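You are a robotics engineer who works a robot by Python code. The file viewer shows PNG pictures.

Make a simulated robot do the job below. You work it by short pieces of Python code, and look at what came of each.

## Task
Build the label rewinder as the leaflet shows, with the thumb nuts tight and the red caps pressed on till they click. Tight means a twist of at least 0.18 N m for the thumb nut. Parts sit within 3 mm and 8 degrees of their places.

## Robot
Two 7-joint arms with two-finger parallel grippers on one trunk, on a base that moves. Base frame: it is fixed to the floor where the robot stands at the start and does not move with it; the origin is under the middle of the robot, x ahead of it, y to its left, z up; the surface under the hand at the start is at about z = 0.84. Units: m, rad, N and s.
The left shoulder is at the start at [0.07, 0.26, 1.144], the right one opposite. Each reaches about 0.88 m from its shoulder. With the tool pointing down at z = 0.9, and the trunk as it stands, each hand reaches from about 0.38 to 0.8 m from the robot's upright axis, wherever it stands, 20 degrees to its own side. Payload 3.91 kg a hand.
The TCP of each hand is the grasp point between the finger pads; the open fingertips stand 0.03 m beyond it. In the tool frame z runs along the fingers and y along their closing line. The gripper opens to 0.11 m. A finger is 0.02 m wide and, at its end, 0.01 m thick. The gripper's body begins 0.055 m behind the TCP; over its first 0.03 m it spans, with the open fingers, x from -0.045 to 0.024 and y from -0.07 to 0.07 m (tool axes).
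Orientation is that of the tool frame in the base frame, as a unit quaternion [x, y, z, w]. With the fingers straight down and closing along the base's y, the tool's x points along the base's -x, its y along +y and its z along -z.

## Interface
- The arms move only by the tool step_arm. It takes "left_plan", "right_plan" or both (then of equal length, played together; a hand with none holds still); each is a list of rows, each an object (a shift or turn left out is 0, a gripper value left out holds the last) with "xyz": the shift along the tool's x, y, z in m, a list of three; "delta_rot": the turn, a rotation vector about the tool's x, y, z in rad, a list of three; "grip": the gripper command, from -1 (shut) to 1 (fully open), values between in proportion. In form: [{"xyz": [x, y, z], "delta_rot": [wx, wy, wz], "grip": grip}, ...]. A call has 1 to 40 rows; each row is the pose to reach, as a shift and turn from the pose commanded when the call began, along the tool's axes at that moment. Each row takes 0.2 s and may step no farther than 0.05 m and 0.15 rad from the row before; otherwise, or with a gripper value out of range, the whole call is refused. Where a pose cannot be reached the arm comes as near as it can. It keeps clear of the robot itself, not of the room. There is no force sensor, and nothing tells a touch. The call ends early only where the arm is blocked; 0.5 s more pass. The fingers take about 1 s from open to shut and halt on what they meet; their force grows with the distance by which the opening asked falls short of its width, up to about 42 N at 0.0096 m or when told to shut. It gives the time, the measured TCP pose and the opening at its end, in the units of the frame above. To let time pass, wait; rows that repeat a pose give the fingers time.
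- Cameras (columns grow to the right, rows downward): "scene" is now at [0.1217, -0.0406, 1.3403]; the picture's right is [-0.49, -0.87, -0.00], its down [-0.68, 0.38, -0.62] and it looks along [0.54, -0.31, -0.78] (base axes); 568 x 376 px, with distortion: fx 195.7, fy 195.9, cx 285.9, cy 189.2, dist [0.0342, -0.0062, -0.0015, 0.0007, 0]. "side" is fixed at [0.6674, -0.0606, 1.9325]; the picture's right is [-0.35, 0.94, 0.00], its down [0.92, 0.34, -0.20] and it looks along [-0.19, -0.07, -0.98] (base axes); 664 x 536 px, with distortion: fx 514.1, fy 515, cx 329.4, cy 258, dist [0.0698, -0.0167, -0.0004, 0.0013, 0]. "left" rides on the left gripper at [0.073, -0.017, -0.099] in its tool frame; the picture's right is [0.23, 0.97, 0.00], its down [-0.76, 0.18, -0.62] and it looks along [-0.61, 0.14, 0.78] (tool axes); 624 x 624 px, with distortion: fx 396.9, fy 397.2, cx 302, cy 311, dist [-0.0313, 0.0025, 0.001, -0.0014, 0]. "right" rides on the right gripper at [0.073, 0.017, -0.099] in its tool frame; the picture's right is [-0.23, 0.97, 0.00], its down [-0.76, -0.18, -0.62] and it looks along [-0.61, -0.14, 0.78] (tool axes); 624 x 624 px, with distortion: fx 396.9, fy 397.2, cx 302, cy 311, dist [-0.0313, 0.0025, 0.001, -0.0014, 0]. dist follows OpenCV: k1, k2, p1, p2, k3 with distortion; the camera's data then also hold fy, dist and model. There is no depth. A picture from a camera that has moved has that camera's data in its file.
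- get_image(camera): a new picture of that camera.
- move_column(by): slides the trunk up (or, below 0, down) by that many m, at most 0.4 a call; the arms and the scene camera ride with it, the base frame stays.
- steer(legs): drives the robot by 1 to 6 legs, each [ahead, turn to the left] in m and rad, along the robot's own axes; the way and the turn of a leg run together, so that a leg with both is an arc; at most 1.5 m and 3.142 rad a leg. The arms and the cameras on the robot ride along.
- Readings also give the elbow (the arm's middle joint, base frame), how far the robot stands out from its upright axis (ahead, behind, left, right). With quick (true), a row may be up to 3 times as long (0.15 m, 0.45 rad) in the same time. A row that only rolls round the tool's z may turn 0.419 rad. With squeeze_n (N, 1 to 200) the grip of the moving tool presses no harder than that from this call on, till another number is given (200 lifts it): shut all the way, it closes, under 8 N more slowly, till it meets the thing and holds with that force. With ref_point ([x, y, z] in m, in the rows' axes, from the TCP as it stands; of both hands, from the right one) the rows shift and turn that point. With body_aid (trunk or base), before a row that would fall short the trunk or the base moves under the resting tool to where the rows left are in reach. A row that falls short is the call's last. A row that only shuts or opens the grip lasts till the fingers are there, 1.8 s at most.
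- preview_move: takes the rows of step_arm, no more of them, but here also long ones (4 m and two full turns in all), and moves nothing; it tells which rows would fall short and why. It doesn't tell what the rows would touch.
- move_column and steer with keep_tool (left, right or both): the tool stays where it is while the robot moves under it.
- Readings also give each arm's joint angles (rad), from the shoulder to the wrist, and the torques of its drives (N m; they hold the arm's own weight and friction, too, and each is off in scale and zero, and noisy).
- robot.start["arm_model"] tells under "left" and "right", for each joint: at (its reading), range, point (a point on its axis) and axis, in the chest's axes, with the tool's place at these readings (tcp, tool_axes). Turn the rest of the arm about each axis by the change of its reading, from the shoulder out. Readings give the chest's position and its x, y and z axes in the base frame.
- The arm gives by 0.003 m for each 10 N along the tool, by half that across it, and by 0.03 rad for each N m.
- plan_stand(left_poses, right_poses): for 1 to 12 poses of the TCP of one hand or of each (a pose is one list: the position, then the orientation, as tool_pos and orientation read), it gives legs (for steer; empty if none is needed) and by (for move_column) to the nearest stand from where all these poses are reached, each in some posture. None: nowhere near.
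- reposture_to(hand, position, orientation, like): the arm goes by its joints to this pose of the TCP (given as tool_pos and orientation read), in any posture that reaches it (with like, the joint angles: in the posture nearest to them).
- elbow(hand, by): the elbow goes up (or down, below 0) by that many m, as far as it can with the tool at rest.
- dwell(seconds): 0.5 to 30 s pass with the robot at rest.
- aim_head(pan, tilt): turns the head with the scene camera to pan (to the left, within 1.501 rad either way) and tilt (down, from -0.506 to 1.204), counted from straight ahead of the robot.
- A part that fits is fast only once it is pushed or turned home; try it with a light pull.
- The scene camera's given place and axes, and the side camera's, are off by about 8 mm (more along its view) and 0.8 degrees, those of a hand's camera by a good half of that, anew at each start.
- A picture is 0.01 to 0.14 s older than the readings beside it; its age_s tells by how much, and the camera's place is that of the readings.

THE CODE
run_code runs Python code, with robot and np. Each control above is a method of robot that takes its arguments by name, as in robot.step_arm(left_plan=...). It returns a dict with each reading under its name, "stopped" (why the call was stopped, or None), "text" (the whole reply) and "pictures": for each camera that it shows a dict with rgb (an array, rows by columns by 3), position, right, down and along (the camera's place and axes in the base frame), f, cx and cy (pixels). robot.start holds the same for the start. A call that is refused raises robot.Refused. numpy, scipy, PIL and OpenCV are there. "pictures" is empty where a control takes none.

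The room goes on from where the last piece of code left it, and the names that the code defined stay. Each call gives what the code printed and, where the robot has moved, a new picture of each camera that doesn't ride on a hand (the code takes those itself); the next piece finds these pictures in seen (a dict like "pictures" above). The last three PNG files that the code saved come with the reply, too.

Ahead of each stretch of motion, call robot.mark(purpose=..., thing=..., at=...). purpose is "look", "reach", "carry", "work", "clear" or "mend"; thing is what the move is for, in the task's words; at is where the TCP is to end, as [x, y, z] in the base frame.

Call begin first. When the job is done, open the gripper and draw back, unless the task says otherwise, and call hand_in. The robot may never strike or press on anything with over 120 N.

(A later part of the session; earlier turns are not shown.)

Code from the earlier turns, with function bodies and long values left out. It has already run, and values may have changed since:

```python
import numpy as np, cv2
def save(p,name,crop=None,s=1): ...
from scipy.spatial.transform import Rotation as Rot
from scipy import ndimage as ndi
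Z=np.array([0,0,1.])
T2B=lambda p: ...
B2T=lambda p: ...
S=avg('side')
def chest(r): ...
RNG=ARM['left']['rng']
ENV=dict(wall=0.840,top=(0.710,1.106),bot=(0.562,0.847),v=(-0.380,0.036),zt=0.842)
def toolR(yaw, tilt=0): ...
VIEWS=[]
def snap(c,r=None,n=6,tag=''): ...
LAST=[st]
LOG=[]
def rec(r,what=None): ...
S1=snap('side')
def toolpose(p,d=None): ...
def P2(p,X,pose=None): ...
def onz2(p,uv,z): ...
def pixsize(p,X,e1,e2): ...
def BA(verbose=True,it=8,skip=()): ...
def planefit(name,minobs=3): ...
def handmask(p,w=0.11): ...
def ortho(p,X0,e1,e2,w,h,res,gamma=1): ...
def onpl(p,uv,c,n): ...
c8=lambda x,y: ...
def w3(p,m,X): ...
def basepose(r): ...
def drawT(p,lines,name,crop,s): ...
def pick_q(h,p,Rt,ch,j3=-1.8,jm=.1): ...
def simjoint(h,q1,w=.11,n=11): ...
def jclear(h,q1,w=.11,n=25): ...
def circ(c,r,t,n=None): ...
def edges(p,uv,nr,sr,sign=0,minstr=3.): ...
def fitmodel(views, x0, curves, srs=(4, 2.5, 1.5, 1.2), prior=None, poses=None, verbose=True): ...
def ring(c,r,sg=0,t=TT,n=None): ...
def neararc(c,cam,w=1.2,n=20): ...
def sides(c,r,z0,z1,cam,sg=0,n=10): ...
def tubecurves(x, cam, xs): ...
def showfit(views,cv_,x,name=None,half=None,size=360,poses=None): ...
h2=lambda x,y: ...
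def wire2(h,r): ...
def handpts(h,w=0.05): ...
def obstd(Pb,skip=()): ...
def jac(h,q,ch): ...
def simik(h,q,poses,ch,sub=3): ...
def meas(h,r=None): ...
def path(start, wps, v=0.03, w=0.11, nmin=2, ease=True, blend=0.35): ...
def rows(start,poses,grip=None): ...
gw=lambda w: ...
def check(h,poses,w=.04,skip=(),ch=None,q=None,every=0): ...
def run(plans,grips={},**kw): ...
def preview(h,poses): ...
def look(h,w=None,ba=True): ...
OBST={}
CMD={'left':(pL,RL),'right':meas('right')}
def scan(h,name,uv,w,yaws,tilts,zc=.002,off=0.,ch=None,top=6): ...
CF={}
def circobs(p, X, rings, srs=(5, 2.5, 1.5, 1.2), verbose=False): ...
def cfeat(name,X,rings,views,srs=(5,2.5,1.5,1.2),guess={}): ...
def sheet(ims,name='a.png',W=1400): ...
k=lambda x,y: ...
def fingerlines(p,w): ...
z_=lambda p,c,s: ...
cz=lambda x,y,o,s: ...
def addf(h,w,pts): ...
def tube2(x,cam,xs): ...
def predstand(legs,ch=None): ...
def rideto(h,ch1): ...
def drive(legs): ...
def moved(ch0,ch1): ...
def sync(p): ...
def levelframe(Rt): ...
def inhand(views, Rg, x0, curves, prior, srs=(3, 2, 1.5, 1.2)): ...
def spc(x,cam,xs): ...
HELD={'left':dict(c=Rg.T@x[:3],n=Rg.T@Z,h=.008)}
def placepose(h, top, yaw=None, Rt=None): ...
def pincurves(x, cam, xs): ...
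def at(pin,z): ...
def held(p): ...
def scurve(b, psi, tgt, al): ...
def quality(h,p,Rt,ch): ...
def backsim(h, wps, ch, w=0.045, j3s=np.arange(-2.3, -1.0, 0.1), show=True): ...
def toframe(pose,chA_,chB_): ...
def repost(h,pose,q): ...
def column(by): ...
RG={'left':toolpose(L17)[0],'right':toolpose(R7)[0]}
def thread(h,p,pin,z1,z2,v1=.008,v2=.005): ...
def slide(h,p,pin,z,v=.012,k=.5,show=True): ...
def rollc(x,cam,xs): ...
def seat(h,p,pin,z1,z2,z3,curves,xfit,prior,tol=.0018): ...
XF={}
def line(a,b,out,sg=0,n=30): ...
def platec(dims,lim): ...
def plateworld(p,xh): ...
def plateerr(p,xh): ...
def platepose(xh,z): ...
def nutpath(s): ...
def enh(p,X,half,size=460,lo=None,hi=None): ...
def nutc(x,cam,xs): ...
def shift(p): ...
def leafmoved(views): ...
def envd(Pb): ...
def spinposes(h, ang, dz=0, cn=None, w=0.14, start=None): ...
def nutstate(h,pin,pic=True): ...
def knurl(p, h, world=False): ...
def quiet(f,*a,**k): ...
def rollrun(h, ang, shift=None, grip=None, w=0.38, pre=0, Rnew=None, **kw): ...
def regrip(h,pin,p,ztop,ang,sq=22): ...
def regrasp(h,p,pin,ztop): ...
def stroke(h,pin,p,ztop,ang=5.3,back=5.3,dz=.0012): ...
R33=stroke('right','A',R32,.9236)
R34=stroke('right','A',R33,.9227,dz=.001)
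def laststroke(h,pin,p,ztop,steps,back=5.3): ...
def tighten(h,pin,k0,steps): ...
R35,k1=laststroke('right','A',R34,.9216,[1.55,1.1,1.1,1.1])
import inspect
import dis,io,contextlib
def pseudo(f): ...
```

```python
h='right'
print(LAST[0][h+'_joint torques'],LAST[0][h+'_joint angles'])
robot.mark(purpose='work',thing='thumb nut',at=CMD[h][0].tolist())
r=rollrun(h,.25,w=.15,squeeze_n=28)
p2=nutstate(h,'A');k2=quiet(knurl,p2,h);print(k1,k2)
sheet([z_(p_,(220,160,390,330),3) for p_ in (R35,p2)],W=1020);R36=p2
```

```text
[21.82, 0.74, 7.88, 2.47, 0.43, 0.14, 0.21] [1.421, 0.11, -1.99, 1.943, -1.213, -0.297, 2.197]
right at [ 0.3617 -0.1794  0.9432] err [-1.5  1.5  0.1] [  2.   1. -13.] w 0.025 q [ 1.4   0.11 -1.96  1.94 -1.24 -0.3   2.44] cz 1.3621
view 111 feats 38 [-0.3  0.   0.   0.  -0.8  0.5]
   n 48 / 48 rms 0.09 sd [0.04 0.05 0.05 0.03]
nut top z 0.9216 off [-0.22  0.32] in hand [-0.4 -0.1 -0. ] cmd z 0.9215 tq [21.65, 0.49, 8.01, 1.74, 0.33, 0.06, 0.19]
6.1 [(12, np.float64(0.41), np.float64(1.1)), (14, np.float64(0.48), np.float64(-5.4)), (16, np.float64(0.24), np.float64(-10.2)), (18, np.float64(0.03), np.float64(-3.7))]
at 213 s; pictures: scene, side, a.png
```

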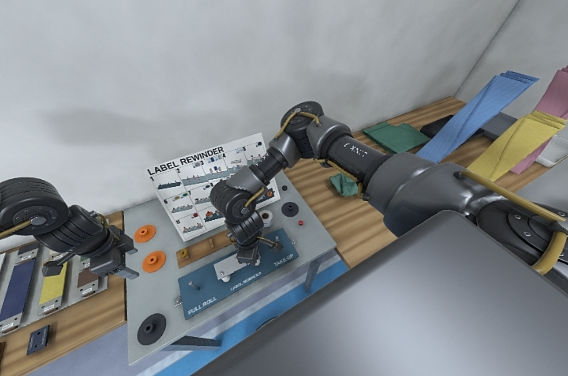

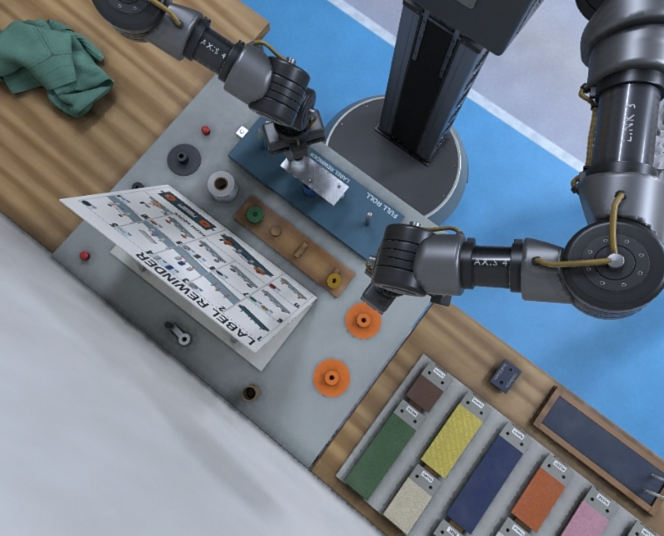

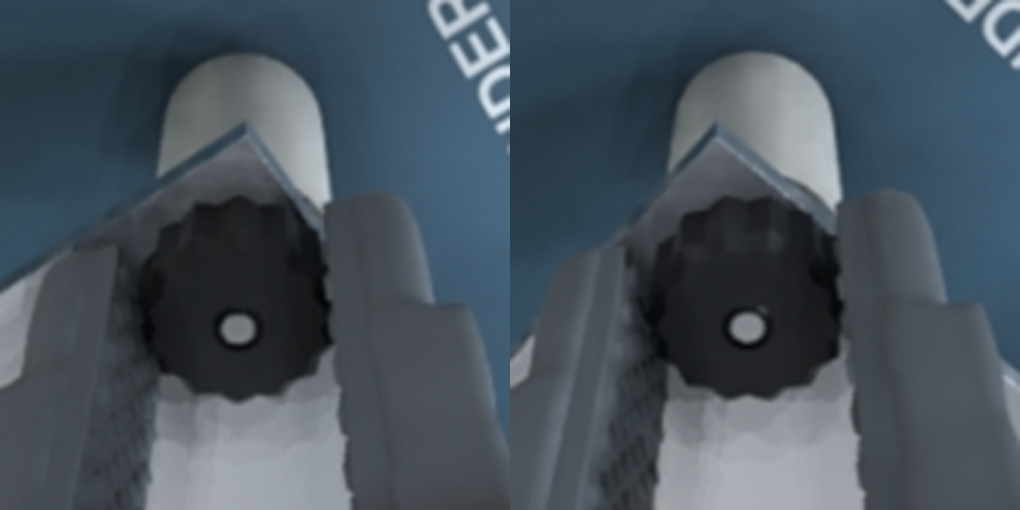

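```python
rs=[robot.get_image(camera='right') for i in range(6)]
print(rs[0].keys())
for r_ in rs: print(r_.get('right_joint torques'))
print(RNG)
try:
    for e in LOG[-22:]:
        print(type(e), (e[0] if isinstance(e,(tuple,list)) else None))
except Exception as ex: print(ex)
pseudo(rec)
```

```text
0.292 , -0.2818,  0.9431]), array([[-0.5355, -0.8445,  0.    ],
       [-0.8445,  0.5355,  0.    ],
       [-0.    ,  0.    , -1.    ]])), (array([ 0.292 , -0.2818,  0.9431]), array([[-0.1801, -0.9837,  0.    ],
       [-0.9837,  0.1801,  0.    ],
       [-0.    ,  0.    , -1.    ]])), (array([ 0.292 , -0.2818,  0.9431]), array([[ 0.2016, -0.9795,  0.    ],
       [-0.9795, -0.2016,  0.    ],
       [-0.    ,  0.    , -1.    ]])), (array([ 0.292 , -0.2818,  0.9431]), array([[ 0.5539, -0.8326,  0.    ],
       [-0.8326, -0.5539,  0.    ],
       [-0.    , -0.    , -1.    ]])), (array([ 0.292 , -0.2818,  0.9431]), array([[ 0.8255, -0.5644,  0.    ],
       [-0.5644, -0.8255,  0.    ],
       [-0.    , -0.    , -1.    ]])), (array([ 0.292 , -0.2818,  0.9431]), array([[ 0.9768, -0.214 ,  0.    ],
       [-0.214 , -0.9768,  0.    ],
       [-0.    , -0.    , -1.    ]])), (array([ 0.292 , -0.2818,  0.9431]), array([[ 0.9858,  0.1676,  0.    ],
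       [ 0.1676, -0.9858,  0.    ],
       [-0.    , -0.    , -1.    ]])), (array([ 0.292 , -0.2818,  0.9431]), array([[ 0.8512,  0.5248,  0.    ],
       [ 0.5248, -0.8512,  0.    ],
       [ 0.    , -0.    , -1.    ]])), (array([ 0.292 , -0.2818,  0.9431]), array([[ 0.5926,  0.8055,  0.    ],
       [ 0.8055, -0.5926,  0.    ],
       [ 0.    , -0.    , -1.    ]])), (array([ 0.292 , -0.2818,  0.9431]), array([[ 0.2476,  0.9689,  0.    ],
       [ 0.9689, -0.2476,  0.    ],
       [ 0.    , -0.    , -1.    ]])), (array([ 0.292 , -0.2818,  0.9431]), array([[-0.1335,  0.9911,  0.    ],
       [ 0.9911,  0.1335,  0.    ],
       [ 0.    , -0.    , -1.    ]])), (array([ 0.292 , -0.2818,  0.9431]), array([[-0.4951,  0.8688,  0.    ],
       [ 0.8688,  0.4951,  0.    ],
       [ 0.    ,  0.    , -1.    ]])), (array([ 0.292 , -0.2818,  0.9431]), array([[-0.7347,  0.6784,  0.    ],
       [ 0.6784,  0.7347,  0.    ],
       [ 0.    ,  0.    , -1.    ]])), (array([ 0.292 , -0.2818,  0.9431]), array([[-0.8506,  0.5257,  0.    ],
       [ 0.5257,  0.8506,  0.    ],
       [ 0.    ,  0.    , -1.    ]]))], [1.412, 0.115, -1.963, 1.946, -1.244, -0.297, 2.656])})
<class 'tuple'> ('step', {'right': ((array([ 0.292 , -0.2818,  0.9431]), array([[-0.8506,  0.5257,  0.    ],
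       [ 0.5257,  0.8506,  0.    ],
       [ 0.    ,  0.    , -1.    ]])), [(array([ 0.292 , -0.2818,  0.9431]), array([[-0.8506,  0.5257,  0.    ],
       [ 0.5257,  0.8506,  0.    ],
       [ 0.    ,  0.    , -1.    ]]))], [1.588, 0.009, -2.229, 1.963, -0.946, -0.216, -2.581])})
<class 'tuple'> ('step', {'right': ((array([ 0.292 , -0.2818,  0.9431]), array([[-0.8506,  0.5257,  0.    ],
       [ 0.5257,  0.8506,  0.    ],
       [ 0.    ,  0.    , -1.    ]])), [(array([ 0.292 , -0.2818,  0.9431]), array([[-0.773 ,  0.6344,  0.    ],
       [ 0.6344,  0.773 ,  0.    ],
       [ 0.    ,  0.    , -1.    ]])), (array([ 0.292 , -0.2818,  0.9431]), array([[-0.5781,  0.816 ,  0.    ],
       [ 0.816 ,  0.5781,  0.    ],
       [ 0.    ,  0.    , -1.    ]])), (array([ 0.292 , -0.2818,  0.9431]), array([[-0.3421,  0.9397,  0.    ],
       [ 0.9397,  0.3421,  0.    ],
       [ 0.    , -0.    , -1.    ]])), (array([ 0.292 , -0.2818,  0.9431]), array([[-0.0818,  0.9967,  0.    ],
       [ 0.9967,  0.0818,  0.    ],
       [ 0.    , -0.    , -1.    ]])), (array([ 0.292 , -0.2818,  0.9431]), array([[ 0.1843,  0.9829,  0.    ],
       [ 0.9829, -0.1843,  0.    ],
       [ 0.    , -0.    , -1.    ]])), (array([ 0.292 , -0.2818,  0.9431]), array([[ 0.3887,  0.9214,  0.    ],
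       [ 0.9214, -0.3887,  0.    ],
       [ 0.    , -0.    , -1.    ]])), (array([ 0.292 , -0.2818,  0.9431]), array([[ 0.5079,  0.8614,  0.    ],
       [ 0.8614, -0.5079,  0.    ],
       [ 0.    , -0.    , -1.    ]]))], [1.59, 0.009, -2.229, 1.962, -0.946, -0.215, -2.574])})
<class 'tuple'> ('step', {'right': ((array([ 0.292 , -0.2818,  0.9431]), array([[ 0.5079,  0.8614,  0.    ],
       [ 0.8614, -0.5079,  0.    ],
       [ 0.    , -0.    , -1.    ]])), [(array([ 0.292 , -0.2818,  0.9431]), array([[ 0.6031,  0.7977,  0.    ],
       [ 0.7977, -0.6031,  0.    ],
       [ 0.    , -0.    , -1.    ]])), (array([ 0.292 , -0.2818,  0.9431]), array([[ 0.7685,  0.6398,  0.    ],
       [ 0.6398, -0.7685,  0.    ],
       [ 0.    , -0.    , -1.    ]])), (array([ 0.292 , -0.2818,  0.9431]), array([[ 0.8938,  0.4485,  0.    ],
       [ 0.4485, -0.8938,  0.    ],
       [ 0.    , -0.    , -1.    ]])), (array([ 0.292 , -0.2818,  0.9431]), array([[ 0.9723,  0.2337,  0.    ],
       [ 0.2337, -0.9723,  0.    ],
       [-0.    , -0.    , -1.    ]])), (array([ 0.292 , -0.2818,  0.9431]), array([[ 0.9986,  0.0526,  0.    ],
       [ 0.0526, -0.9986,  0.    ],
       [-0.    , -0.    , -1.    ]])), (array([ 0.292 , -0.2818,  0.9431]), array([[ 0.9981, -0.062 ,  0.    ],
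       [-0.062 , -0.9981,  0.    ],
       [-0.    , -0.    , -1.    ]]))], [1.485, 0.079, -2.082, 1.951, -1.108, -0.265, -1.075])})
<class 'tuple'> ('step', {'right': ((array([ 0.292 , -0.2818,  0.9431]), array([[ 0.9981, -0.062 ,  0.    ],
       [-0.062 , -0.9981,  0.    ],
       [-0.    , -0.    , -1.    ]])), [(array([ 0.292 , -0.2818,  0.9431]), array([[ 0.9844, -0.1757,  0.    ],
       [-0.1757, -0.9844,  0.    ],
       [-0.    , -0.    , -1.    ]])), (array([ 0.292 , -0.2818,  0.9431]), array([[ 0.9188, -0.3947,  0.    ],
       [-0.3947, -0.9188,  0.    ],
       [-0.    , -0.    , -1.    ]])), (array([ 0.292 , -0.2818,  0.9431]), array([[ 0.8051, -0.5931,  0.    ],
       [-0.5931, -0.8051,  0.    ],
       [-0.    , -0.    , -1.    ]])), (array([ 0.292 , -0.2818,  0.9431]), array([[ 0.6493, -0.7605,  0.    ],
       [-0.7605, -0.6493,  0.    ],
       [-0.    , -0.    , -1.    ]])), (array([ 0.292 , -0.2818,  0.9431]), array([[ 0.4998, -0.8661,  0.    ],
       [-0.8661, -0.4998,  0.    ],
       [-0.    , -0.    , -1.    ]])), (array([ 0.292 , -0.2818,  0.9431]), array([[ 0.3975, -0.9176,  0.    ],
       [-0.9176, -0.3975,  0.    ],
       [-0.    , -0.    , -1.    ]]))], [1.429, 0.106, -1.993, 1.95, -1.208, -0.291, 0.014])})
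<class 'tuple'> ('step', {'right': ((array([ 0.292 , -0.2818,  0.9431]), array([[ 0.3975, -0.9176,  0.    ],
       [-0.9176, -0.3975,  0.    ],
       [-0.    , -0.    , -1.    ]])), [(array([ 0.292 , -0.2818,  0.9431]), array([[ 0.29 , -0.957,  0.   ],
       [-0.957, -0.29 ,  0.   ],
       [-0.   ,  0.   , -1.   ]])), (array([ 0.292 , -0.2818,  0.9431]), array([[ 0.065 , -0.9979,  0.    ],
       [-0.9979, -0.065 ,  0.    ],
       [-0.    ,  0.    , -1.    ]])), (array([ 0.292 , -0.2818,  0.9431]), array([[-0.1634, -0.9866,  0.    ],
       [-0.9866,  0.1634,  0.    ],
       [-0.    ,  0.    , -1.    ]])), (array([ 0.292 , -0.2818,  0.9431]), array([[-0.3832, -0.9237,  0.    ],
       [-0.9237,  0.3832,  0.    ],
       [-0.    ,  0.    , -1.    ]])), (array([ 0.292 , -0.2818,  0.9431]), array([[-0.5452, -0.8383,  0.    ],
       [-0.8383,  0.5452,  0.    ],
       [-0.    ,  0.    , -1.    ]])), (array([ 0.292 , -0.2818,  0.9431]), array([[-0.6375, -0.7705,  0.    ],
       [-0.7705,  0.6375,  0.    ],
       [-0.    ,  0.    , -1.    ]]))], [1.403, 0.117, -1.96, 1.943, -1.243, -0.304, 1.107])})
<class 'tuple'> ('step', {'right': ((array([ 0.292 , -0.2818,  0.9431]), array([[-0.6375, -0.7705,  0.    ],
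       [-0.7705,  0.6375,  0.    ],
       [-0.    ,  0.    , -1.    ]])), [(array([ 0.292 , -0.2818,  0.9431]), array([[-0.6843, -0.7292,  0.    ],
       [-0.7292,  0.6843,  0.    ],
       [-0.    ,  0.    , -1.    ]])), (array([ 0.292 , -0.2818,  0.9431]), array([[-0.7699, -0.6382,  0.    ],
       [-0.6382,  0.7699,  0.    ],
       [-0.    ,  0.    , -1.    ]])), (array([ 0.292 , -0.2818,  0.9431]), array([[-0.8083, -0.5888,  0.    ],
       [-0.5888,  0.8083,  0.    ],
       [-0.    ,  0.    , -1.    ]]))], [1.421, 0.11, -1.99, 1.943, -1.213, -0.297, 2.197])})
rec (r, what=None)
r items + NULL|self () k v =k, v k 'pictures' bool(!=) ? k, v =v =k LAST 0 = LOG append + NULL|self what LAST 0 [] () r
=v =k
at 213 s; pictures: none, as the robot has not moved
```

```python
for r_ in rs: print(r_.get('right_joint torques'))
for what,r_ in LOG[-22:]:
    if isinstance(what,tuple) and 'right' in what[1]:
        c0,ps,q0=what[1]['right'];p,Rt=meas('right',r_)
        print('q7 %.2f->%.2f'%(q0[6],r_['right_joint angles'][6]),'lag %.0f'%(Rot.from_matrix(ps[-1][1].T@Rt).as_rotvec()[2]*1000),'tq7',r_['right_joint torques'][6],'w',r_['right_width'])
print(RNG[6])
```

```text
None
None
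None
None
None
None
q7 -2.63->0.10 lag -10 tq7 0.01 w 0.0239
q7 0.10->2.71 lag -9 tq7 -0.02 w 0.0239
q7 2.71->2.71 lag -5 tq7 -0.09 w 0.0339
q7 2.71->-2.56 lag -5 tq7 -0.09 w 0.0339
q7 -2.56->-2.56 lag -5 tq7 -0.1 w 0.0248
q7 -2.56->2.65 lag -2 tq7 -0.02 w 0.0248
q7 2.65->2.65 lag 0 tq7 -0.07 w 0.034
q7 2.65->-2.57 lag -9 tq7 -0.03 w 0.034
q7 -2.57->-2.57 lag -9 tq7 -0.02 w 0.024
q7 -2.57->2.68 lag 0 tq7 -0.03 w 0.024
q7 2.68->2.67 lag -10 tq7 -0.03 w 0.0339
q7 2.67->-2.57 lag -9 tq7 -0.04 w 0.0339
q7 -2.57->-2.57 lag -9 tq7 -0.04 w 0.0251
q7 -2.57->2.66 lag 0 tq7 -0.04 w 0.0249
q7 2.66->2.66 lag -6 tq7 -0.09 w 0.0341
q7 2.66->-2.58 lag -9 tq7 -0.05 w 0.0341
q7 -2.58->-2.57 lag -1 tq7 0.01 w 0.0242
q7 -2.57->-1.07 lag -7 tq7 -0.11 w 0.0241
q7 -1.07->0.01 lag -4 tq7 -0.03 w 0.024
q7 0.01->1.11 lag 0 tq7 -0.03 w 0.024
q7 1.11->2.20 lag -14 tq7 0.21 w 0.0242
q7 2.20->2.44 lag -13 tq7 0.19 w 0.025
[-3.002  3.002]
at 213 s; pictures: none, as the robot has not moved
```

```python
h='right'
r=rollrun(h,.2,w=.12,grip=-1,pre=1,squeeze_n=40)
p2=nutstate(h,'A');k3=quiet(knurl,p2,h);print(k2,k3)
sheet([z_(p_,(220,160,390,330),3) for p_ in (R36,p2)],W=1020);R37=p2
```

```text
right at [ 0.362  -0.1813  0.9421] err [-1.2 -0.4 -1. ] [-2. -0. -6.] w 0.0245 q [ 1.4   0.12 -1.96  1.94 -1.25 -0.3   2.65] cz 1.3619
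view 112 feats 39 [ 0.3 -0.1 -0.1  0.4  0.7  0.5]
   n 48 / 48 rms 0.10 sd [0.05 0.05 0.05 0.03]
nut top z 0.9216 off [-0.33  0.4 ] in hand [-0.8  0.  -0. ] cmd z 0.9215 tq [22.88, -0.09, 7.78, 2.03, 0.37, -0.3, 0.03]
[(12, np.float64(0.41), np.float64(1.1)), (14, np.float64(0.48), np.float64(-5.4)), (16, np.float64(0.24), np.float64(-10.2)), (18, np.float64(0.03), np.float64(-3.7))] [(12, np.float64(0.41), np.float64(14.6)), (14, np.float64(0.43), np.float64(6.1)), (16, np.float64(0.17), np.float64(0.2)), (18, np.float64(0.07), np.float64(2.7))]
at 214 s; pictures: scene, side, a.png
```

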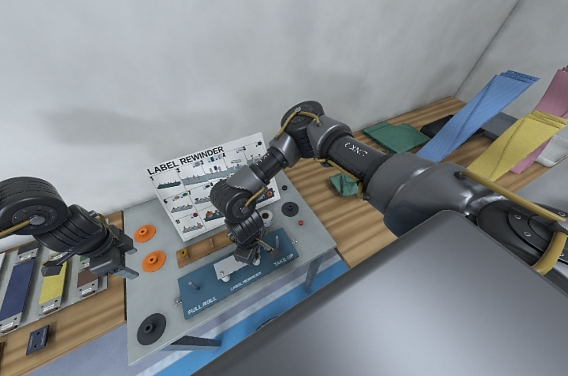

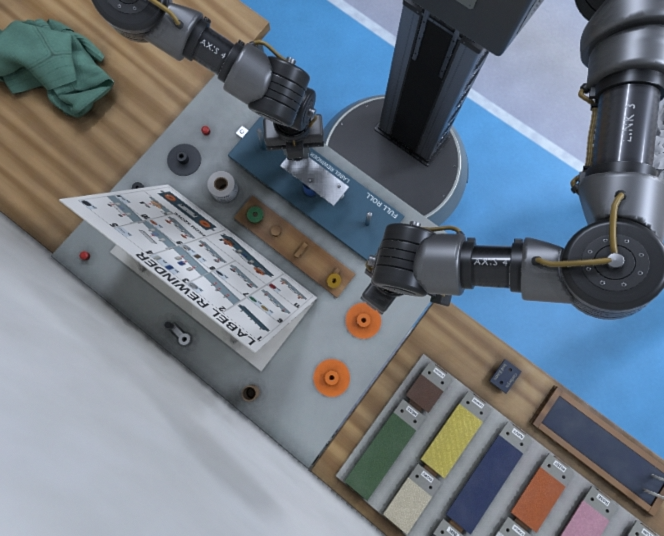

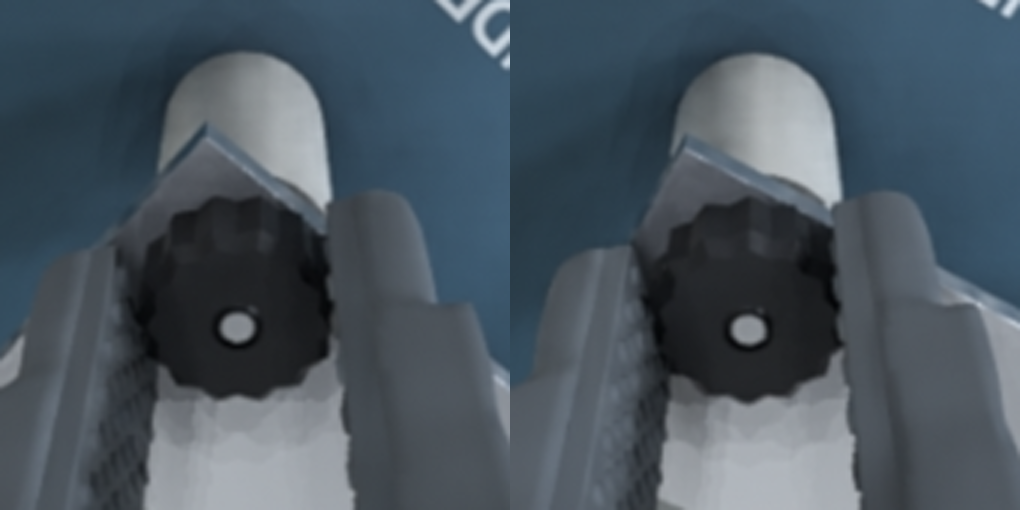

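```python
h='right';print(ENV)
xx=B2T(CMD[h][1][:,1]);y0=np.degrees(np.arctan2(-xx[0],xx[1]));print('yaw',y0)
pc=meas(h)[0]
wps=[(pc+Z*.022,CMD[h][1],.015),(T2B([.40,-.27,.995]),toolR(y0+45)),(T2B([.51,-.43,.985]),toolR(160)),(T2B([.59,-.452,.95]),toolR(180)),(T2B([.6215,-.449,.915]),toolR(180),.02)]
ps=path(CMD[h],wps,v=.04,w=.13);check(h,ps,.06,skip=('pinA','rolA'),every=3)
for dv in (-.444,-.447,-.45):
    g=(T2B([.6225,dv,.872]),toolR(180));check(h,ps[-1:]+path(ps[-1],[(*g,.012)]),.06,skip=('nut2',),q=simik(h,LAST[0][h+'_joint angles'],ps,chest(LAST[0]))[-1,:7])
```

```text
{'wall': 0.854, 'top': (0.7205, 1.104), 'bot': (0.569, 0.843), 'v': (-0.384, 0.036), 'zt': 0.839}
yaw 42.11391538866075
right 25 rows; ikerr 0.1 jm 0.20(j5) hand [133.  12.  93.] arm [183.  64. 124. 278. 100. 140.] {'pinR': 23, 'nut2': 35} low 0.8850 q [ 1.49  0.36 -2.33  0.94 -0.85  0.36 -0.81]
    [ 0.363 -0.181  0.949] [ 1.42  0.12 -1.95  1.95 -1.25 -0.29  2.67] [439. 191. 213.] [378. 288. 291.]
    [ 0.372 -0.206  0.973] [ 1.48  0.19 -1.95  2.02 -1.25 -0.25  2.44] [425. 190. 206.] [375. 292. 299.]
    [ 0.391 -0.248  0.987] [ 1.54  0.31 -1.97  2.06 -1.22 -0.22  1.98] [407. 179. 186.] [375. 286. 287.]
    [ 0.416 -0.293  0.994] [ 1.58  0.43 -2.    2.03 -1.18 -0.18  1.45] [383. 162. 162.] [375. 272. 272.]
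    [ 0.448 -0.34   0.991] [ 1.61  0.53 -2.05  1.94 -1.13 -0.13  0.88] [349. 133. 135.] [347. 238. 238.]
    [ 0.48  -0.387  0.988] [ 1.64  0.6  -2.11  1.82 -1.07 -0.06  0.32] [304. 110. 124.] [317. 204. 213.]
    [ 0.52  -0.431  0.98 ] [ 1.66  0.62 -2.19  1.63 -1.    0.04 -0.24] [243.  82. 122.] [282. 166. 197.]
    [ 0.594 -0.451  0.943] [ 1.58  0.47 -2.3   1.19 -0.89  0.25 -0.73] [160.  27. 102.] [210.  96. 149.]
    [ 0.622 -0.449  0.915] [ 1.49  0.36 -2.33  0.94 -0.85  0.36 -0.81] [133.  12.  93.] [183.  64. 124.]
right 7 rows; ikerr 0.0 jm 0.21(j3) hand [132.   7.  88.] arm [182.  44. 108. 289.  57. 155.] {'d2': 67, 'roll': 126} low 0.8420 q [ 1.38  0.3  -2.36  0.79 -0.79  0.4  -0.83]
right 7 rows; ikerr 0.0 jm 0.21(j3) hand [132.  10.  91.] arm [182.  46. 111. 290.  57. 155.] {'d2': 68, 'roll': 128} low 0.8420 q [ 1.38  0.3  -2.36  0.78 -0.79  0.41 -0.83]
right 7 rows; ikerr 0.0 jm 0.20(j3) hand [132.  12.  93.] arm [182.  48. 113. 291.  57. 156.] {'d2': 68, 'roll': 130} low 0.8420 q [ 1.38  0.31 -2.36  0.78 -0.79  0.41 -0.83]
at 214 s; pictures: none, as the robot has not moved
```

```python
h='right'
robot.mark(purpose='clear',thing='thumb nut',at=(pc+Z*.022).tolist())
run({h:[CMD[h]]},{h:gw(.036)},squeeze_n=200)
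robot.mark(purpose='reach',thing='second thumb nut',at=T2B([.6225,-.447,.872]).tolist())
g=[gw(.036)]*2+list(np.linspace(gw(.036),gw(.06),6))
r=run({h:ps},{h:g})
R38=look(h)
im=cfeat('nut2',None,[(.0032,1)],[R38]);BA(False,it=6);print(B2T(CF['nut2']['X']))
sheet([R38['rgb'],im],W=1000)
```

```text
right at [ 0.3622 -0.1812  0.9419] err [-0.9 -0.2 -1.2] [-2. -0. -6.] w 0.036 q [ 1.4   0.12 -1.96  1.94 -1.25 -0.3   2.65] cz 1.362
right at [ 0.6222 -0.4496  0.915 ] err [ 0.7 -0.6  0. ] [-1. -4. -4.] w 0.0599 q [ 1.46  0.38 -2.23  0.9  -0.93  0.32 -0.89] cz 1.3616
view 113 feats 0 [0. 0. 0. 0. 0. 0.]
nut2 113 [ 0.6228 -0.431   0.8511] [0.0031] | 
[ 0.6227 -0.4315  0.8511]
at 220 s; pictures: scene, side, a.png
```

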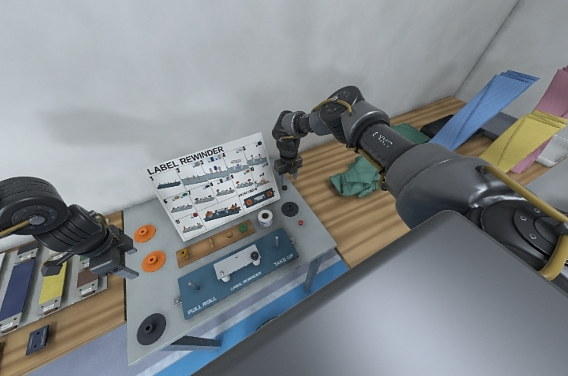

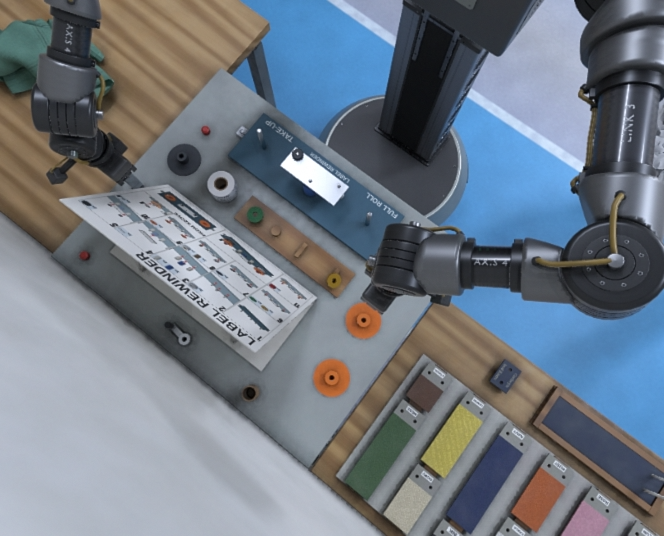

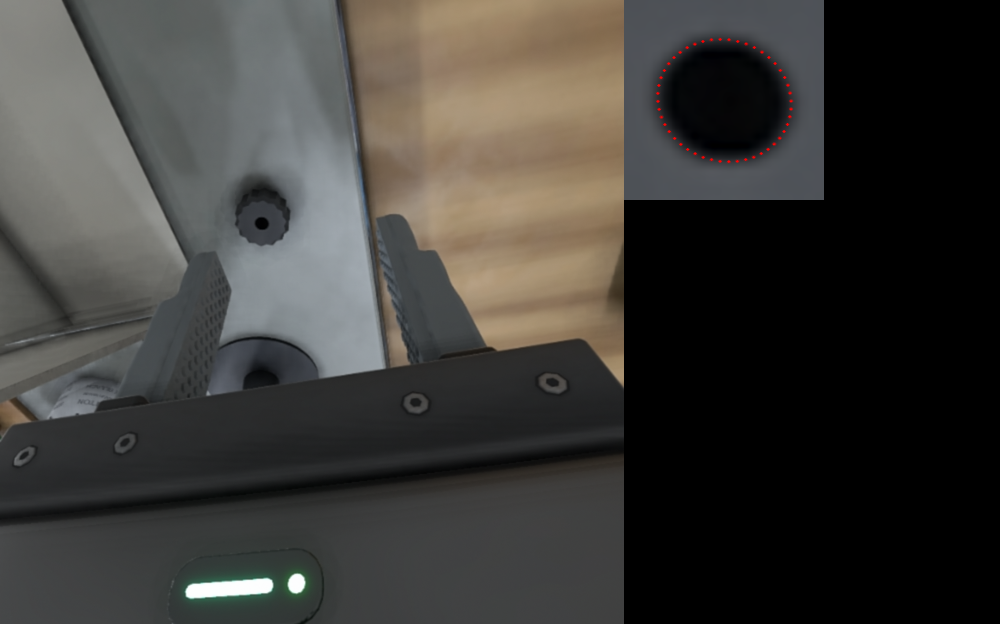

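```python
Sv=snap('side');e1=T2B([1,0,0]);e2=T2B([0,1,0])
best_=[]
for z in np.arange(.78,.90,.004):
    X0=T2B([.64,-.535,z]);cs=[]
    a=ortho(R38,X0,e1,e2,.12,.07,.001).mean(2)
    for pv in (S,S1):
        b=ortho(pv,X0,e1,e2,.12,.07,.001).mean(2)
        f_=lambda m:ndi.gaussian_filter(m,1.5)-ndi.gaussian_filter(m,10)
        cs.append(np.corrcoef(f_(a).ravel(),f_(b).ravel())[0,1].round(2))
    best_.append((round(z,3),*cs))
print(S['cam'],S1['cam'],[(float(a),float(b),float(c)) for a,b,c in best_])
print('table edge',B2T(onz2(R38,(363,180),.839)),B2T(onz2(R38,(383,340),.839)),'foot edge',B2T(onz2(R38,(130,140),.843)),B2T(onz2(R38,(185,260),.843)))
save(R38,'a.png',(300,60,460,380),3)
```

```text
side side [(0.78, 0.03, 0.05), (0.784, 0.04, 0.06), (0.788, 0.05, 0.07), (0.792, 0.06, 0.08), (0.796, 0.09, 0.1), (0.8, 0.12, 0.13), (0.804, 0.13, 0.14), (0.808, 0.14, 0.15), (0.812, 0.15, 0.16), (0.816, 0.15, 0.16), (0.82, 0.14, 0.15), (0.824, 0.13, 0.14), (0.828, 0.11, 0.12), (0.832, 0.09, 0.11), (0.836, 0.08, 0.09), (0.84, 0.07, 0.08), (0.844, 0.07, 0.09), (0.848, 0.1, 0.11), (0.852, 0.14, 0.15), (0.856, 0.19, 0.19), (0.86, 0.22, 0.22), (0.864, 0.22, 0.22), (0.868, 0.21, 0.21), (0.872, 0.2, 0.2), (0.876, 0.19, 0.19), (0.88, 0.17, 0.17), (0.884, 0.15, 0.14), (0.888, 0.12, 0.11), (0.892, 0.1, 0.09), (0.896, 0.09, 0.09)]
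table edge [ 0.6279 -0.4806  0.839 ] [ 0.5261 -0.48    0.839 ] foot edge [ 0.6685 -0.386   0.843 ] [ 0.6078 -0.3857  0.843 ]
at 220 s; pictures: a.png
```

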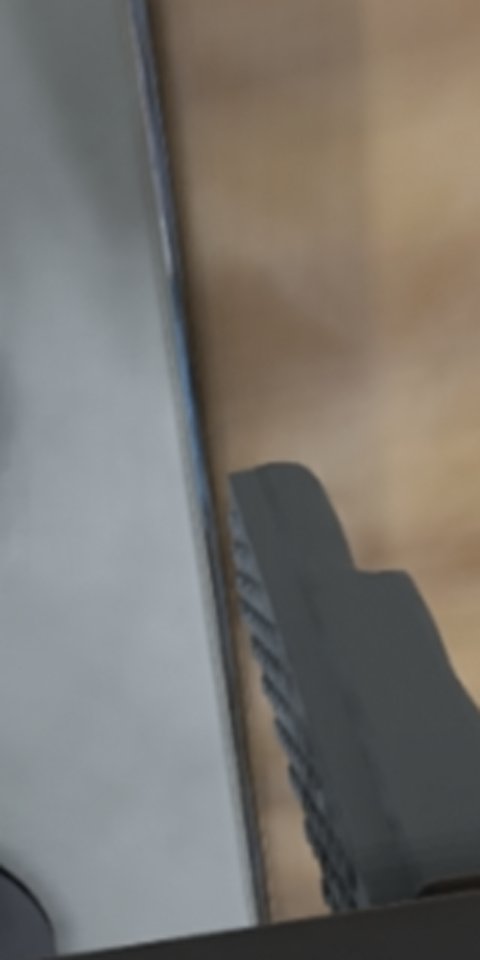

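```python
h='right'
g=(T2B([.6225,-.446,.8722]),toolR(180))
ps=path(CMD[h],[(*g,.012)]);r=run({h:ps})
R39=look(h);im=cfeat('nut2',None,[(.0032,1)],[R39]);Rt,t=toolpose(R39);c=onz2(R39,CF['nut2']['obs'][R39['id']],.8515);print('nut in tool',((c-t)@Rt*1000).round(1))
if abs(((c-t)@Rt)[0])<.0015:
    r=run({h:[CMD[h]]},{h:-1},squeeze_n=22)
    R40=look(h,ba=False);sheet([R39['rgb'][100:430],R40['rgb'][100:430]],W=1250)
else: sheet([R39['rgb'],im],W=1000)
```

```text
right at [ 0.6229 -0.4436  0.872 ] err [ 0.4  2.4 -0.2] [-1. -4. -4.] w 0.0599 q [ 1.35  0.3  -2.26  0.74 -0.87  0.37 -0.92] cz 1.3616
view 115 feats 0 [0. 0. 0. 0. 0. 0.]
nut2 115 [ 0.6224 -0.4313  0.8511] [0.0032] | 
nut in tool [  0.5 -12.5  20.5]
right at [ 0.6235 -0.4438  0.8717] err [ 1.   2.2 -0.5] [-1. -4. -4.] w 0.024 q [ 1.35  0.3  -2.26  0.73 -0.87  0.37 -0.92] cz 1.3616
at 223 s; pictures: scene, side, a.png
```

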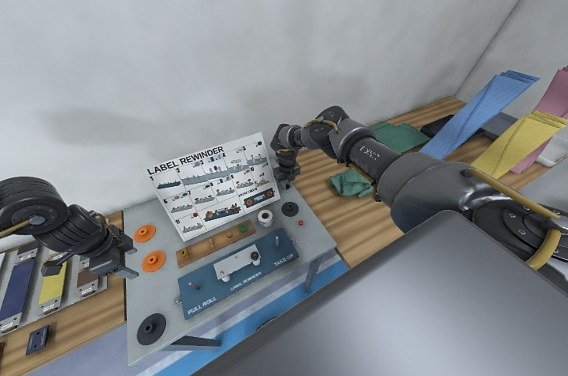

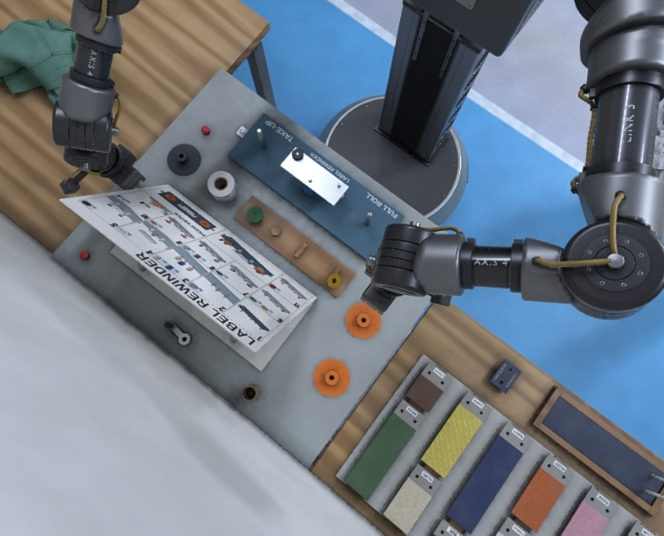

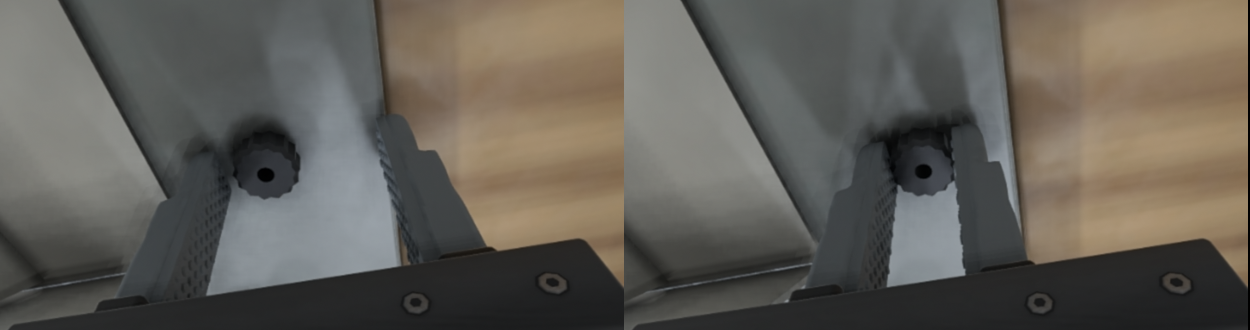

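```python
h='right';Rt,t=toolpose(R40);RG[h]=Rt
x0=np.r_[Rt@np.array([0,0,t[2]-.8515]),.0032]
x,im=inhand([R40],RG[h],x0,nutc,[.003,.003,.00005,.0003]);XF[h]=x;HELD[h]=dict(c=RG[h].T@x[:3],n=Rt.T@Z);print(HELD[h])
OBST.pop('nut2',None)
for yend in (320,335,350):
    e=placepose(h,at('C',.946),Rt=toolR(yend))
    wps=[(T2B([.615,-.452,.905]),toolR(180),.02),(T2B([.54,-.452,.975]),toolR(185)),(T2B([.44,-.33,1.0]),toolR(230)),(T2B([.375,-.14,1.0]),toolR((230+yend)/2+25)),(e[0]+Z*.02,e[1]),(*e,.012)]
    ps=path(CMD[h],wps,v=.04,w=.13);Q=check(h,ps,.025,skip=('pinC',),every=0 if yend!=335 else 3)
save(im,'a.png')
```

```text
n 48 / 48 rms 0.05 sd [0.04 0.03 0.05 0.02]
{'c': array([-0.0006,  0.0001,  0.0202]), 'n': array([-0.0062,  0.0019, -1.    ])}
right 27 rows; ikerr 0.0 jm 0.15(j2) hand [134.  10.  91.] arm [184.  50. 113. 294.  65. 116.] {'pinR': 32, 'rolC': 33} low 0.8495 q [ 1.62 -0.26 -2.15  1.74 -0.99 -0.05 -2.03]
right 29 rows; ikerr 0.0 jm 0.14(j2) hand [134.  10.  91.] arm [184.  50. 113. 294.  65. 115.] {'pinR': 31, 'rolC': 33} low 0.8496 q [ 1.64 -0.26 -2.17  1.75 -0.96 -0.04 -2.28]
    [ 0.621 -0.447  0.88 ] [ 1.38  0.33 -2.24  0.79 -0.88  0.34 -0.91] [134.  10.  91.] [184.  50. 113.]
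    [ 0.575 -0.452  0.942] [ 1.54  0.54 -2.17  1.28 -0.97  0.14 -0.81] [179.  51. 111.] [229. 110. 161.]
    [ 0.512 -0.418  0.982] [ 1.65  0.62 -2.17  1.68 -1.02  0.01 -0.82] [242.  94. 133.] [288. 172. 197.]
    [ 0.465 -0.36   0.994] [ 1.68  0.54 -2.17  1.9  -1.03 -0.07 -0.93] [295. 136. 145.] [334. 223. 225.]
    [ 0.431 -0.305  1.   ] [ 1.69  0.41 -2.16  2.01 -1.04 -0.11 -1.08] [346. 165. 165.] [364. 261. 262.]
    [ 0.413 -0.252  1.   ] [ 1.69  0.27 -2.14  2.02 -1.03 -0.12 -1.3 ] [385. 181. 187.] [370. 274. 274.]
    [ 0.395 -0.2    1.   ] [ 1.69  0.12 -2.13  2.   -1.03 -0.11 -1.54] [402. 196. 218.] [371. 285. 295.]
    [ 0.378 -0.147  1.   ] [ 1.69 -0.03 -2.11  1.95 -1.02 -0.08 -1.8 ] [420. 211. 229.] [377. 298. 320.]
    [ 0.366 -0.093  0.991] [ 1.68 -0.19 -2.12  1.84 -0.99 -0.04 -2.12] [439. 219. 220.] [389. 303. 309.]
    [ 0.362 -0.07   0.97 ] [ 1.65 -0.26 -2.16  1.75 -0.96 -0.04 -2.28] [444. 214. 213.] [395. 296. 298.]
    [ 0.362 -0.07   0.966] [ 1.64 -0.26 -2.17  1.75 -0.96 -0.04 -2.28] [444. 212. 212.] [395. 294. 297.]
right 31 rows; ikerr 0.0 jm 0.13(j2) hand [134.  10.  91.] arm [184.  50. 113. 294.  65. 115.] {'pinR': 31, 'rolC': 33} low 0.8496 q [ 1.65 -0.27 -2.19  1.75 -0.93 -0.03 -2.54]
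at 223 s; pictures: a.png
```

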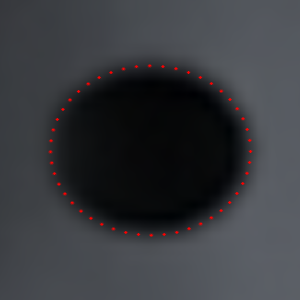

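```python
h='right';yend=352
e=placepose(h,at('C',.944),Rt=toolR(yend))
wps=[(T2B([.615,-.452,.905]),toolR(180),.02),(T2B([.54,-.452,.975]),toolR(185)),(T2B([.44,-.33,1.0]),toolR(235)),(T2B([.375,-.14,1.0]),toolR(320)),(e[0]+Z*.02,e[1]),(*e,.012)]
ps=path(CMD[h],wps,v=.04,w=.13);Q=check(h,ps,.025,skip=('pinC',))
robot.mark(purpose='carry',thing='second thumb nut',at=placepose(h,at('C',.923),Rt=toolR(yend))[0].tolist())
r=run({h:ps});R41=nutstate(h,'C')
im=R41['rgb'].copy()
for z in (.909,.92):
    uv=P2(R41,circ(at('C',z),.003,np.linspace(0,6.28,16)))
    for a in uv:cv2.circle(im,tuple(np.round(a).astype(int)),0,(255,0,0),-1)
sheet([im,z_(dict(rgb=im),(220,130,390,330),3)],W=1200)
```

```text
right 31 rows; ikerr 0.0 jm 0.13(j2) hand [134.  10.  91.] arm [184.  50. 113. 294.  65. 115.] {'pinR': 31, 'rolC': 31} low 0.8497 q [ 1.65 -0.27 -2.19  1.75 -0.93 -0.04 -2.57]
right at [ 0.36   -0.0714  0.964 ] err [-2.  -0.8 -0.2] [ 1.  2. -4.] w 0.024 q [ 1.6  -0.24 -2.12  1.74 -1.02 -0.06 -2.61] cz 1.3601
view 117 feats 36 [ 0.1 -0.1 -0.8  0.4  0.1  0.6]
   n 48 / 48 rms 0.11 sd [0.05 0.04 0.05 0.03]
nut top z 0.9436 off [-1.71  0.09] in hand [-0.  0.  0.] cmd z 0.9440 tq [21.81, 1.45, 7.92, 0.8, 0.31, -0.02, -0.08]
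at 230 s; pictures: scene, side, a.png
```

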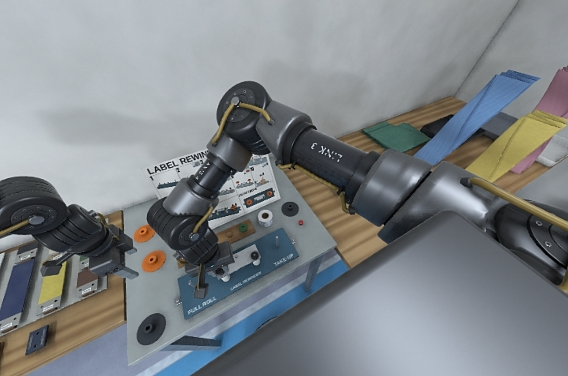

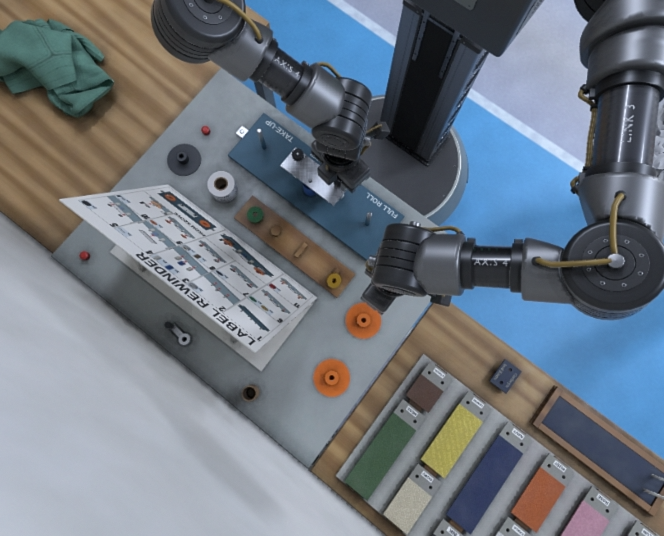

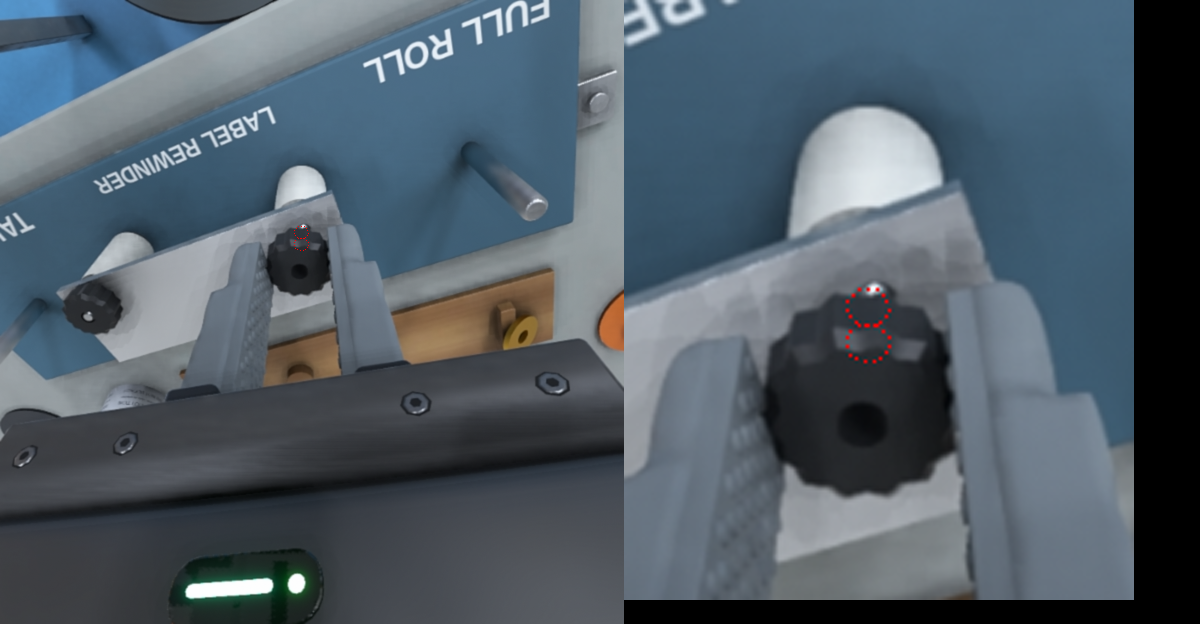

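```python
h='right'
R42=thread(h,R41,'C',.936,.9275,v1=.006,v2=.004);R42=nutstate(h,'C')
save(R42,'a.png',(220,160,390,330),3)
```

```text
right at [ 0.3611 -0.0718  0.9543] err [-0.9 -1.2  6.6] [-4. -1.  1.] w 0.024 q [ 1.58 -0.24 -2.14  1.72 -1.   -0.08 -2.63] cz 1.361
view 118 feats 33 [-0.2 -0.2 -0.1  1.  -0.8 -0.2]
off target mm [ 0.83 -0.91  6.  ] axis [-1. -5.] [16.32, 0.11, 4.81, 0.4, 0.88, -0.23, -0.11]
view 119 feats 33 [-0.2 -0.2 -0.1  1.  -0.8 -0.2]
   n 48 / 48 rms 0.14 sd [0.05 0.05 0.05 0.03]
nut top z 0.9335 off [ 0.88 -0.88] in hand [-0.1  0.   0. ] cmd z 0.9275 tq [16.32, 0.11, 4.81, 0.4, 0.88, -0.23, -0.11]
at 232 s; pictures: scene, side, a.png
```

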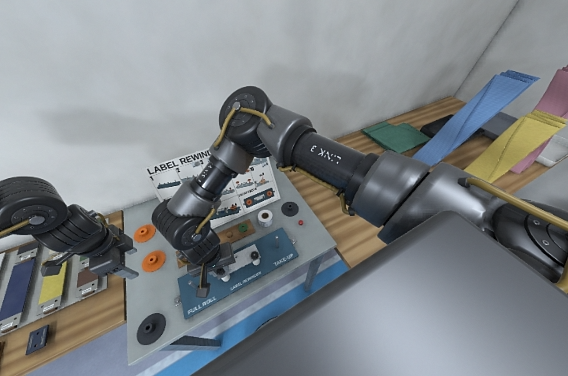

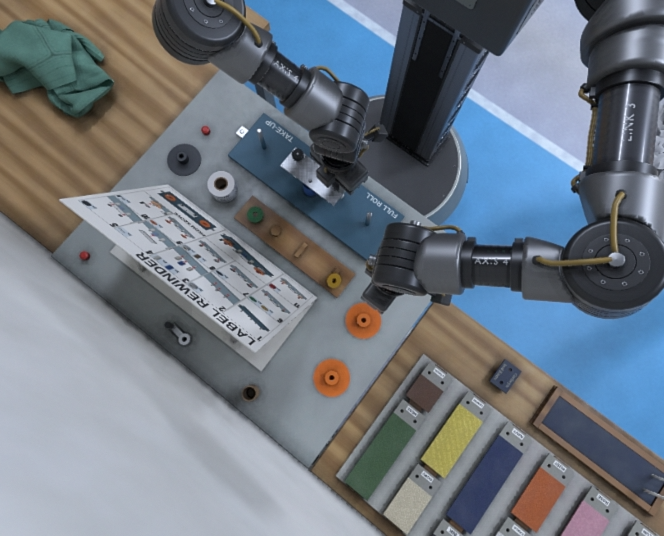

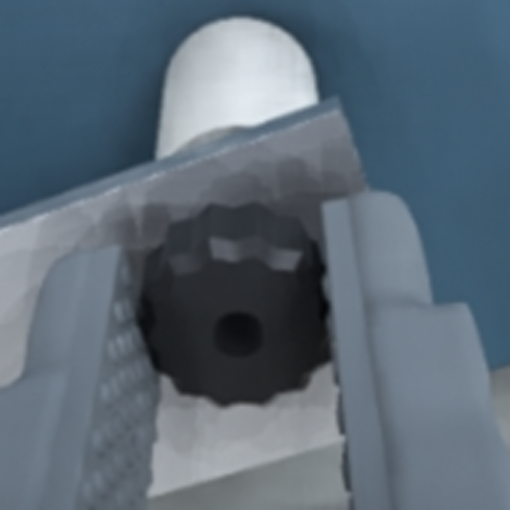

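```python
ims=[];vs=[]
for p in VIEWS[85:118]:
    if p['cam']!='right' or 'd' not in p: continue
    uv=P2(p,at('C',.92));
    if 15<uv[0]<609 and 15<uv[1]<400 and ('mask' not in p or True):
        s=10;half=16;M=np.array([[s,0,160-s*uv[0]],[0,s,160-s*uv[1]]]);im=cv2.warpAffine(p['rgb'],M,(320,320),flags=cv2.INTER_CUBIC)
        for z,r_ in ((.92,.0025),(.909,.003)):
            for a in P2(p,circ(at('C',z),r_,np.linspace(0,6.28,20))):cv2.circle(im,tuple(np.round(M@np.r_[a,1]).astype(int)),1,(255,0,0),-1)
        cv2.putText(im,str(p['id']),(5,20),0,.7,(255,255,0),2);ims.append(im);vs.append(p)
print([p['id'] for p in vs]);sheet(ims[-12:],W=1280)
```

```text
[91, 92, 94, 95, 98, 101, 104, 111, 112, 117]
at 232 s; pictures: a.png
```

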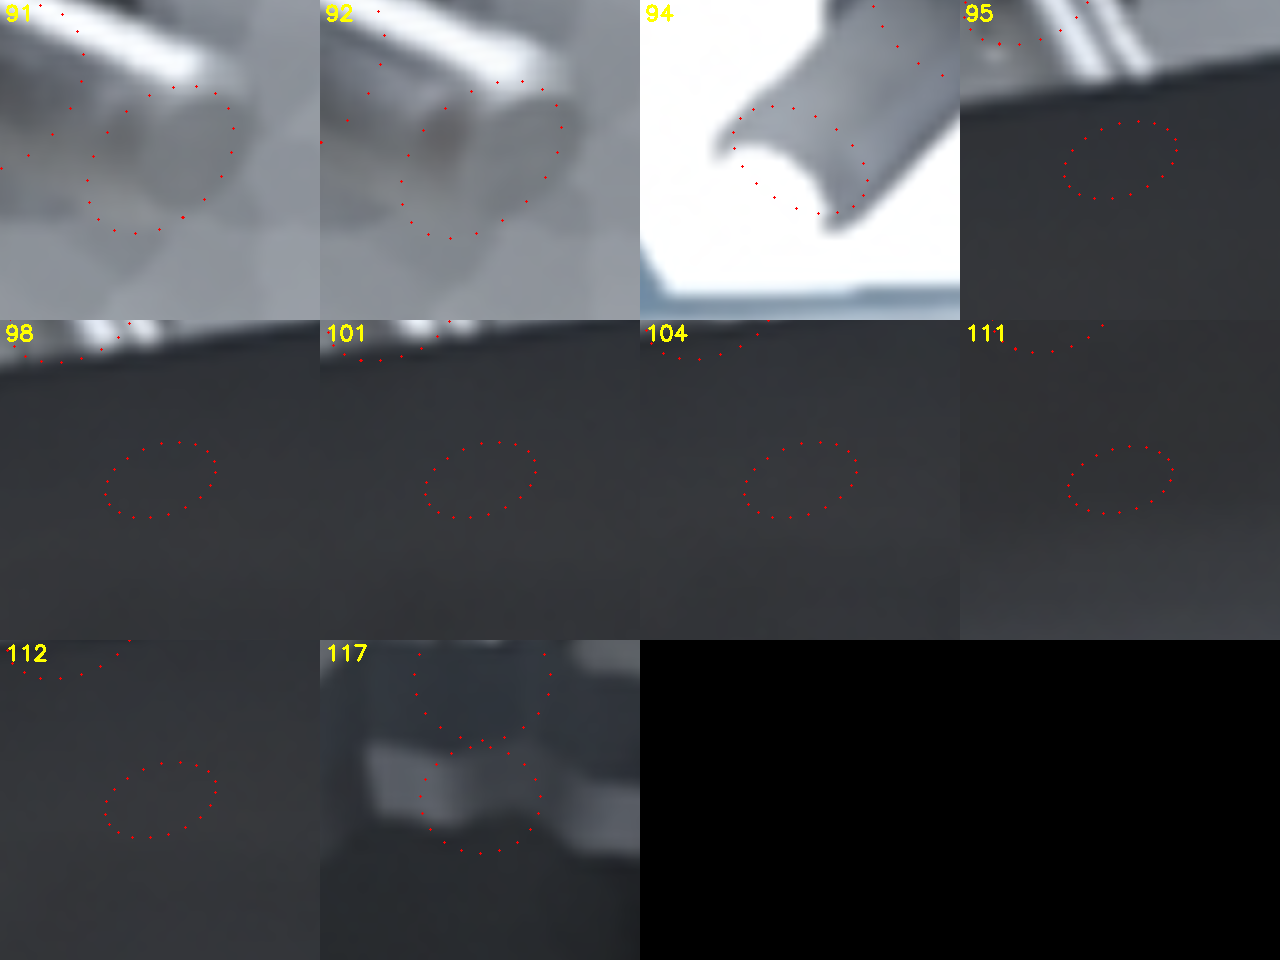

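```python
h='right';p0,R0_=CMD[h];d=T2B([-.0009,.0009,0])
robot.mark(purpose='mend',thing='second thumb nut',at=(p0+d).tolist())
r=run({h:[(p0+Z*.005+d*.4,R0_),(p0+Z*.005+d,R0_),(p0+Z*.004+d*1.1,R0_),(p0+Z*.003+d*1.1,R0_)]})
R43=nutstate(h,'C');save(R43,'a.png',(220,160,390,330),3)
```

```text
right at [ 0.3627 -0.0696  0.9515] err [1.7 0.  0.8] [-4. -1.  1.] w 0.024 q [ 1.57 -0.24 -2.14  1.72 -1.   -0.09 -2.62] cz 1.3614
view 120 feats 33 [-0.3  0.2 -0.8 -0.8 -0.8 -0.2]
   n 48 / 48 rms 0.10 sd [0.05 0.04 0.05 0.03]
nut top z 0.9316 off [-0.25  0.4 ] in hand [-0.1 -0.   0. ] cmd z 0.9305 tq [21.34, 0.09, 7.78, 0.32, 0.43, -0.19, -0.02]
at 233 s; pictures: scene, side, a.png
```

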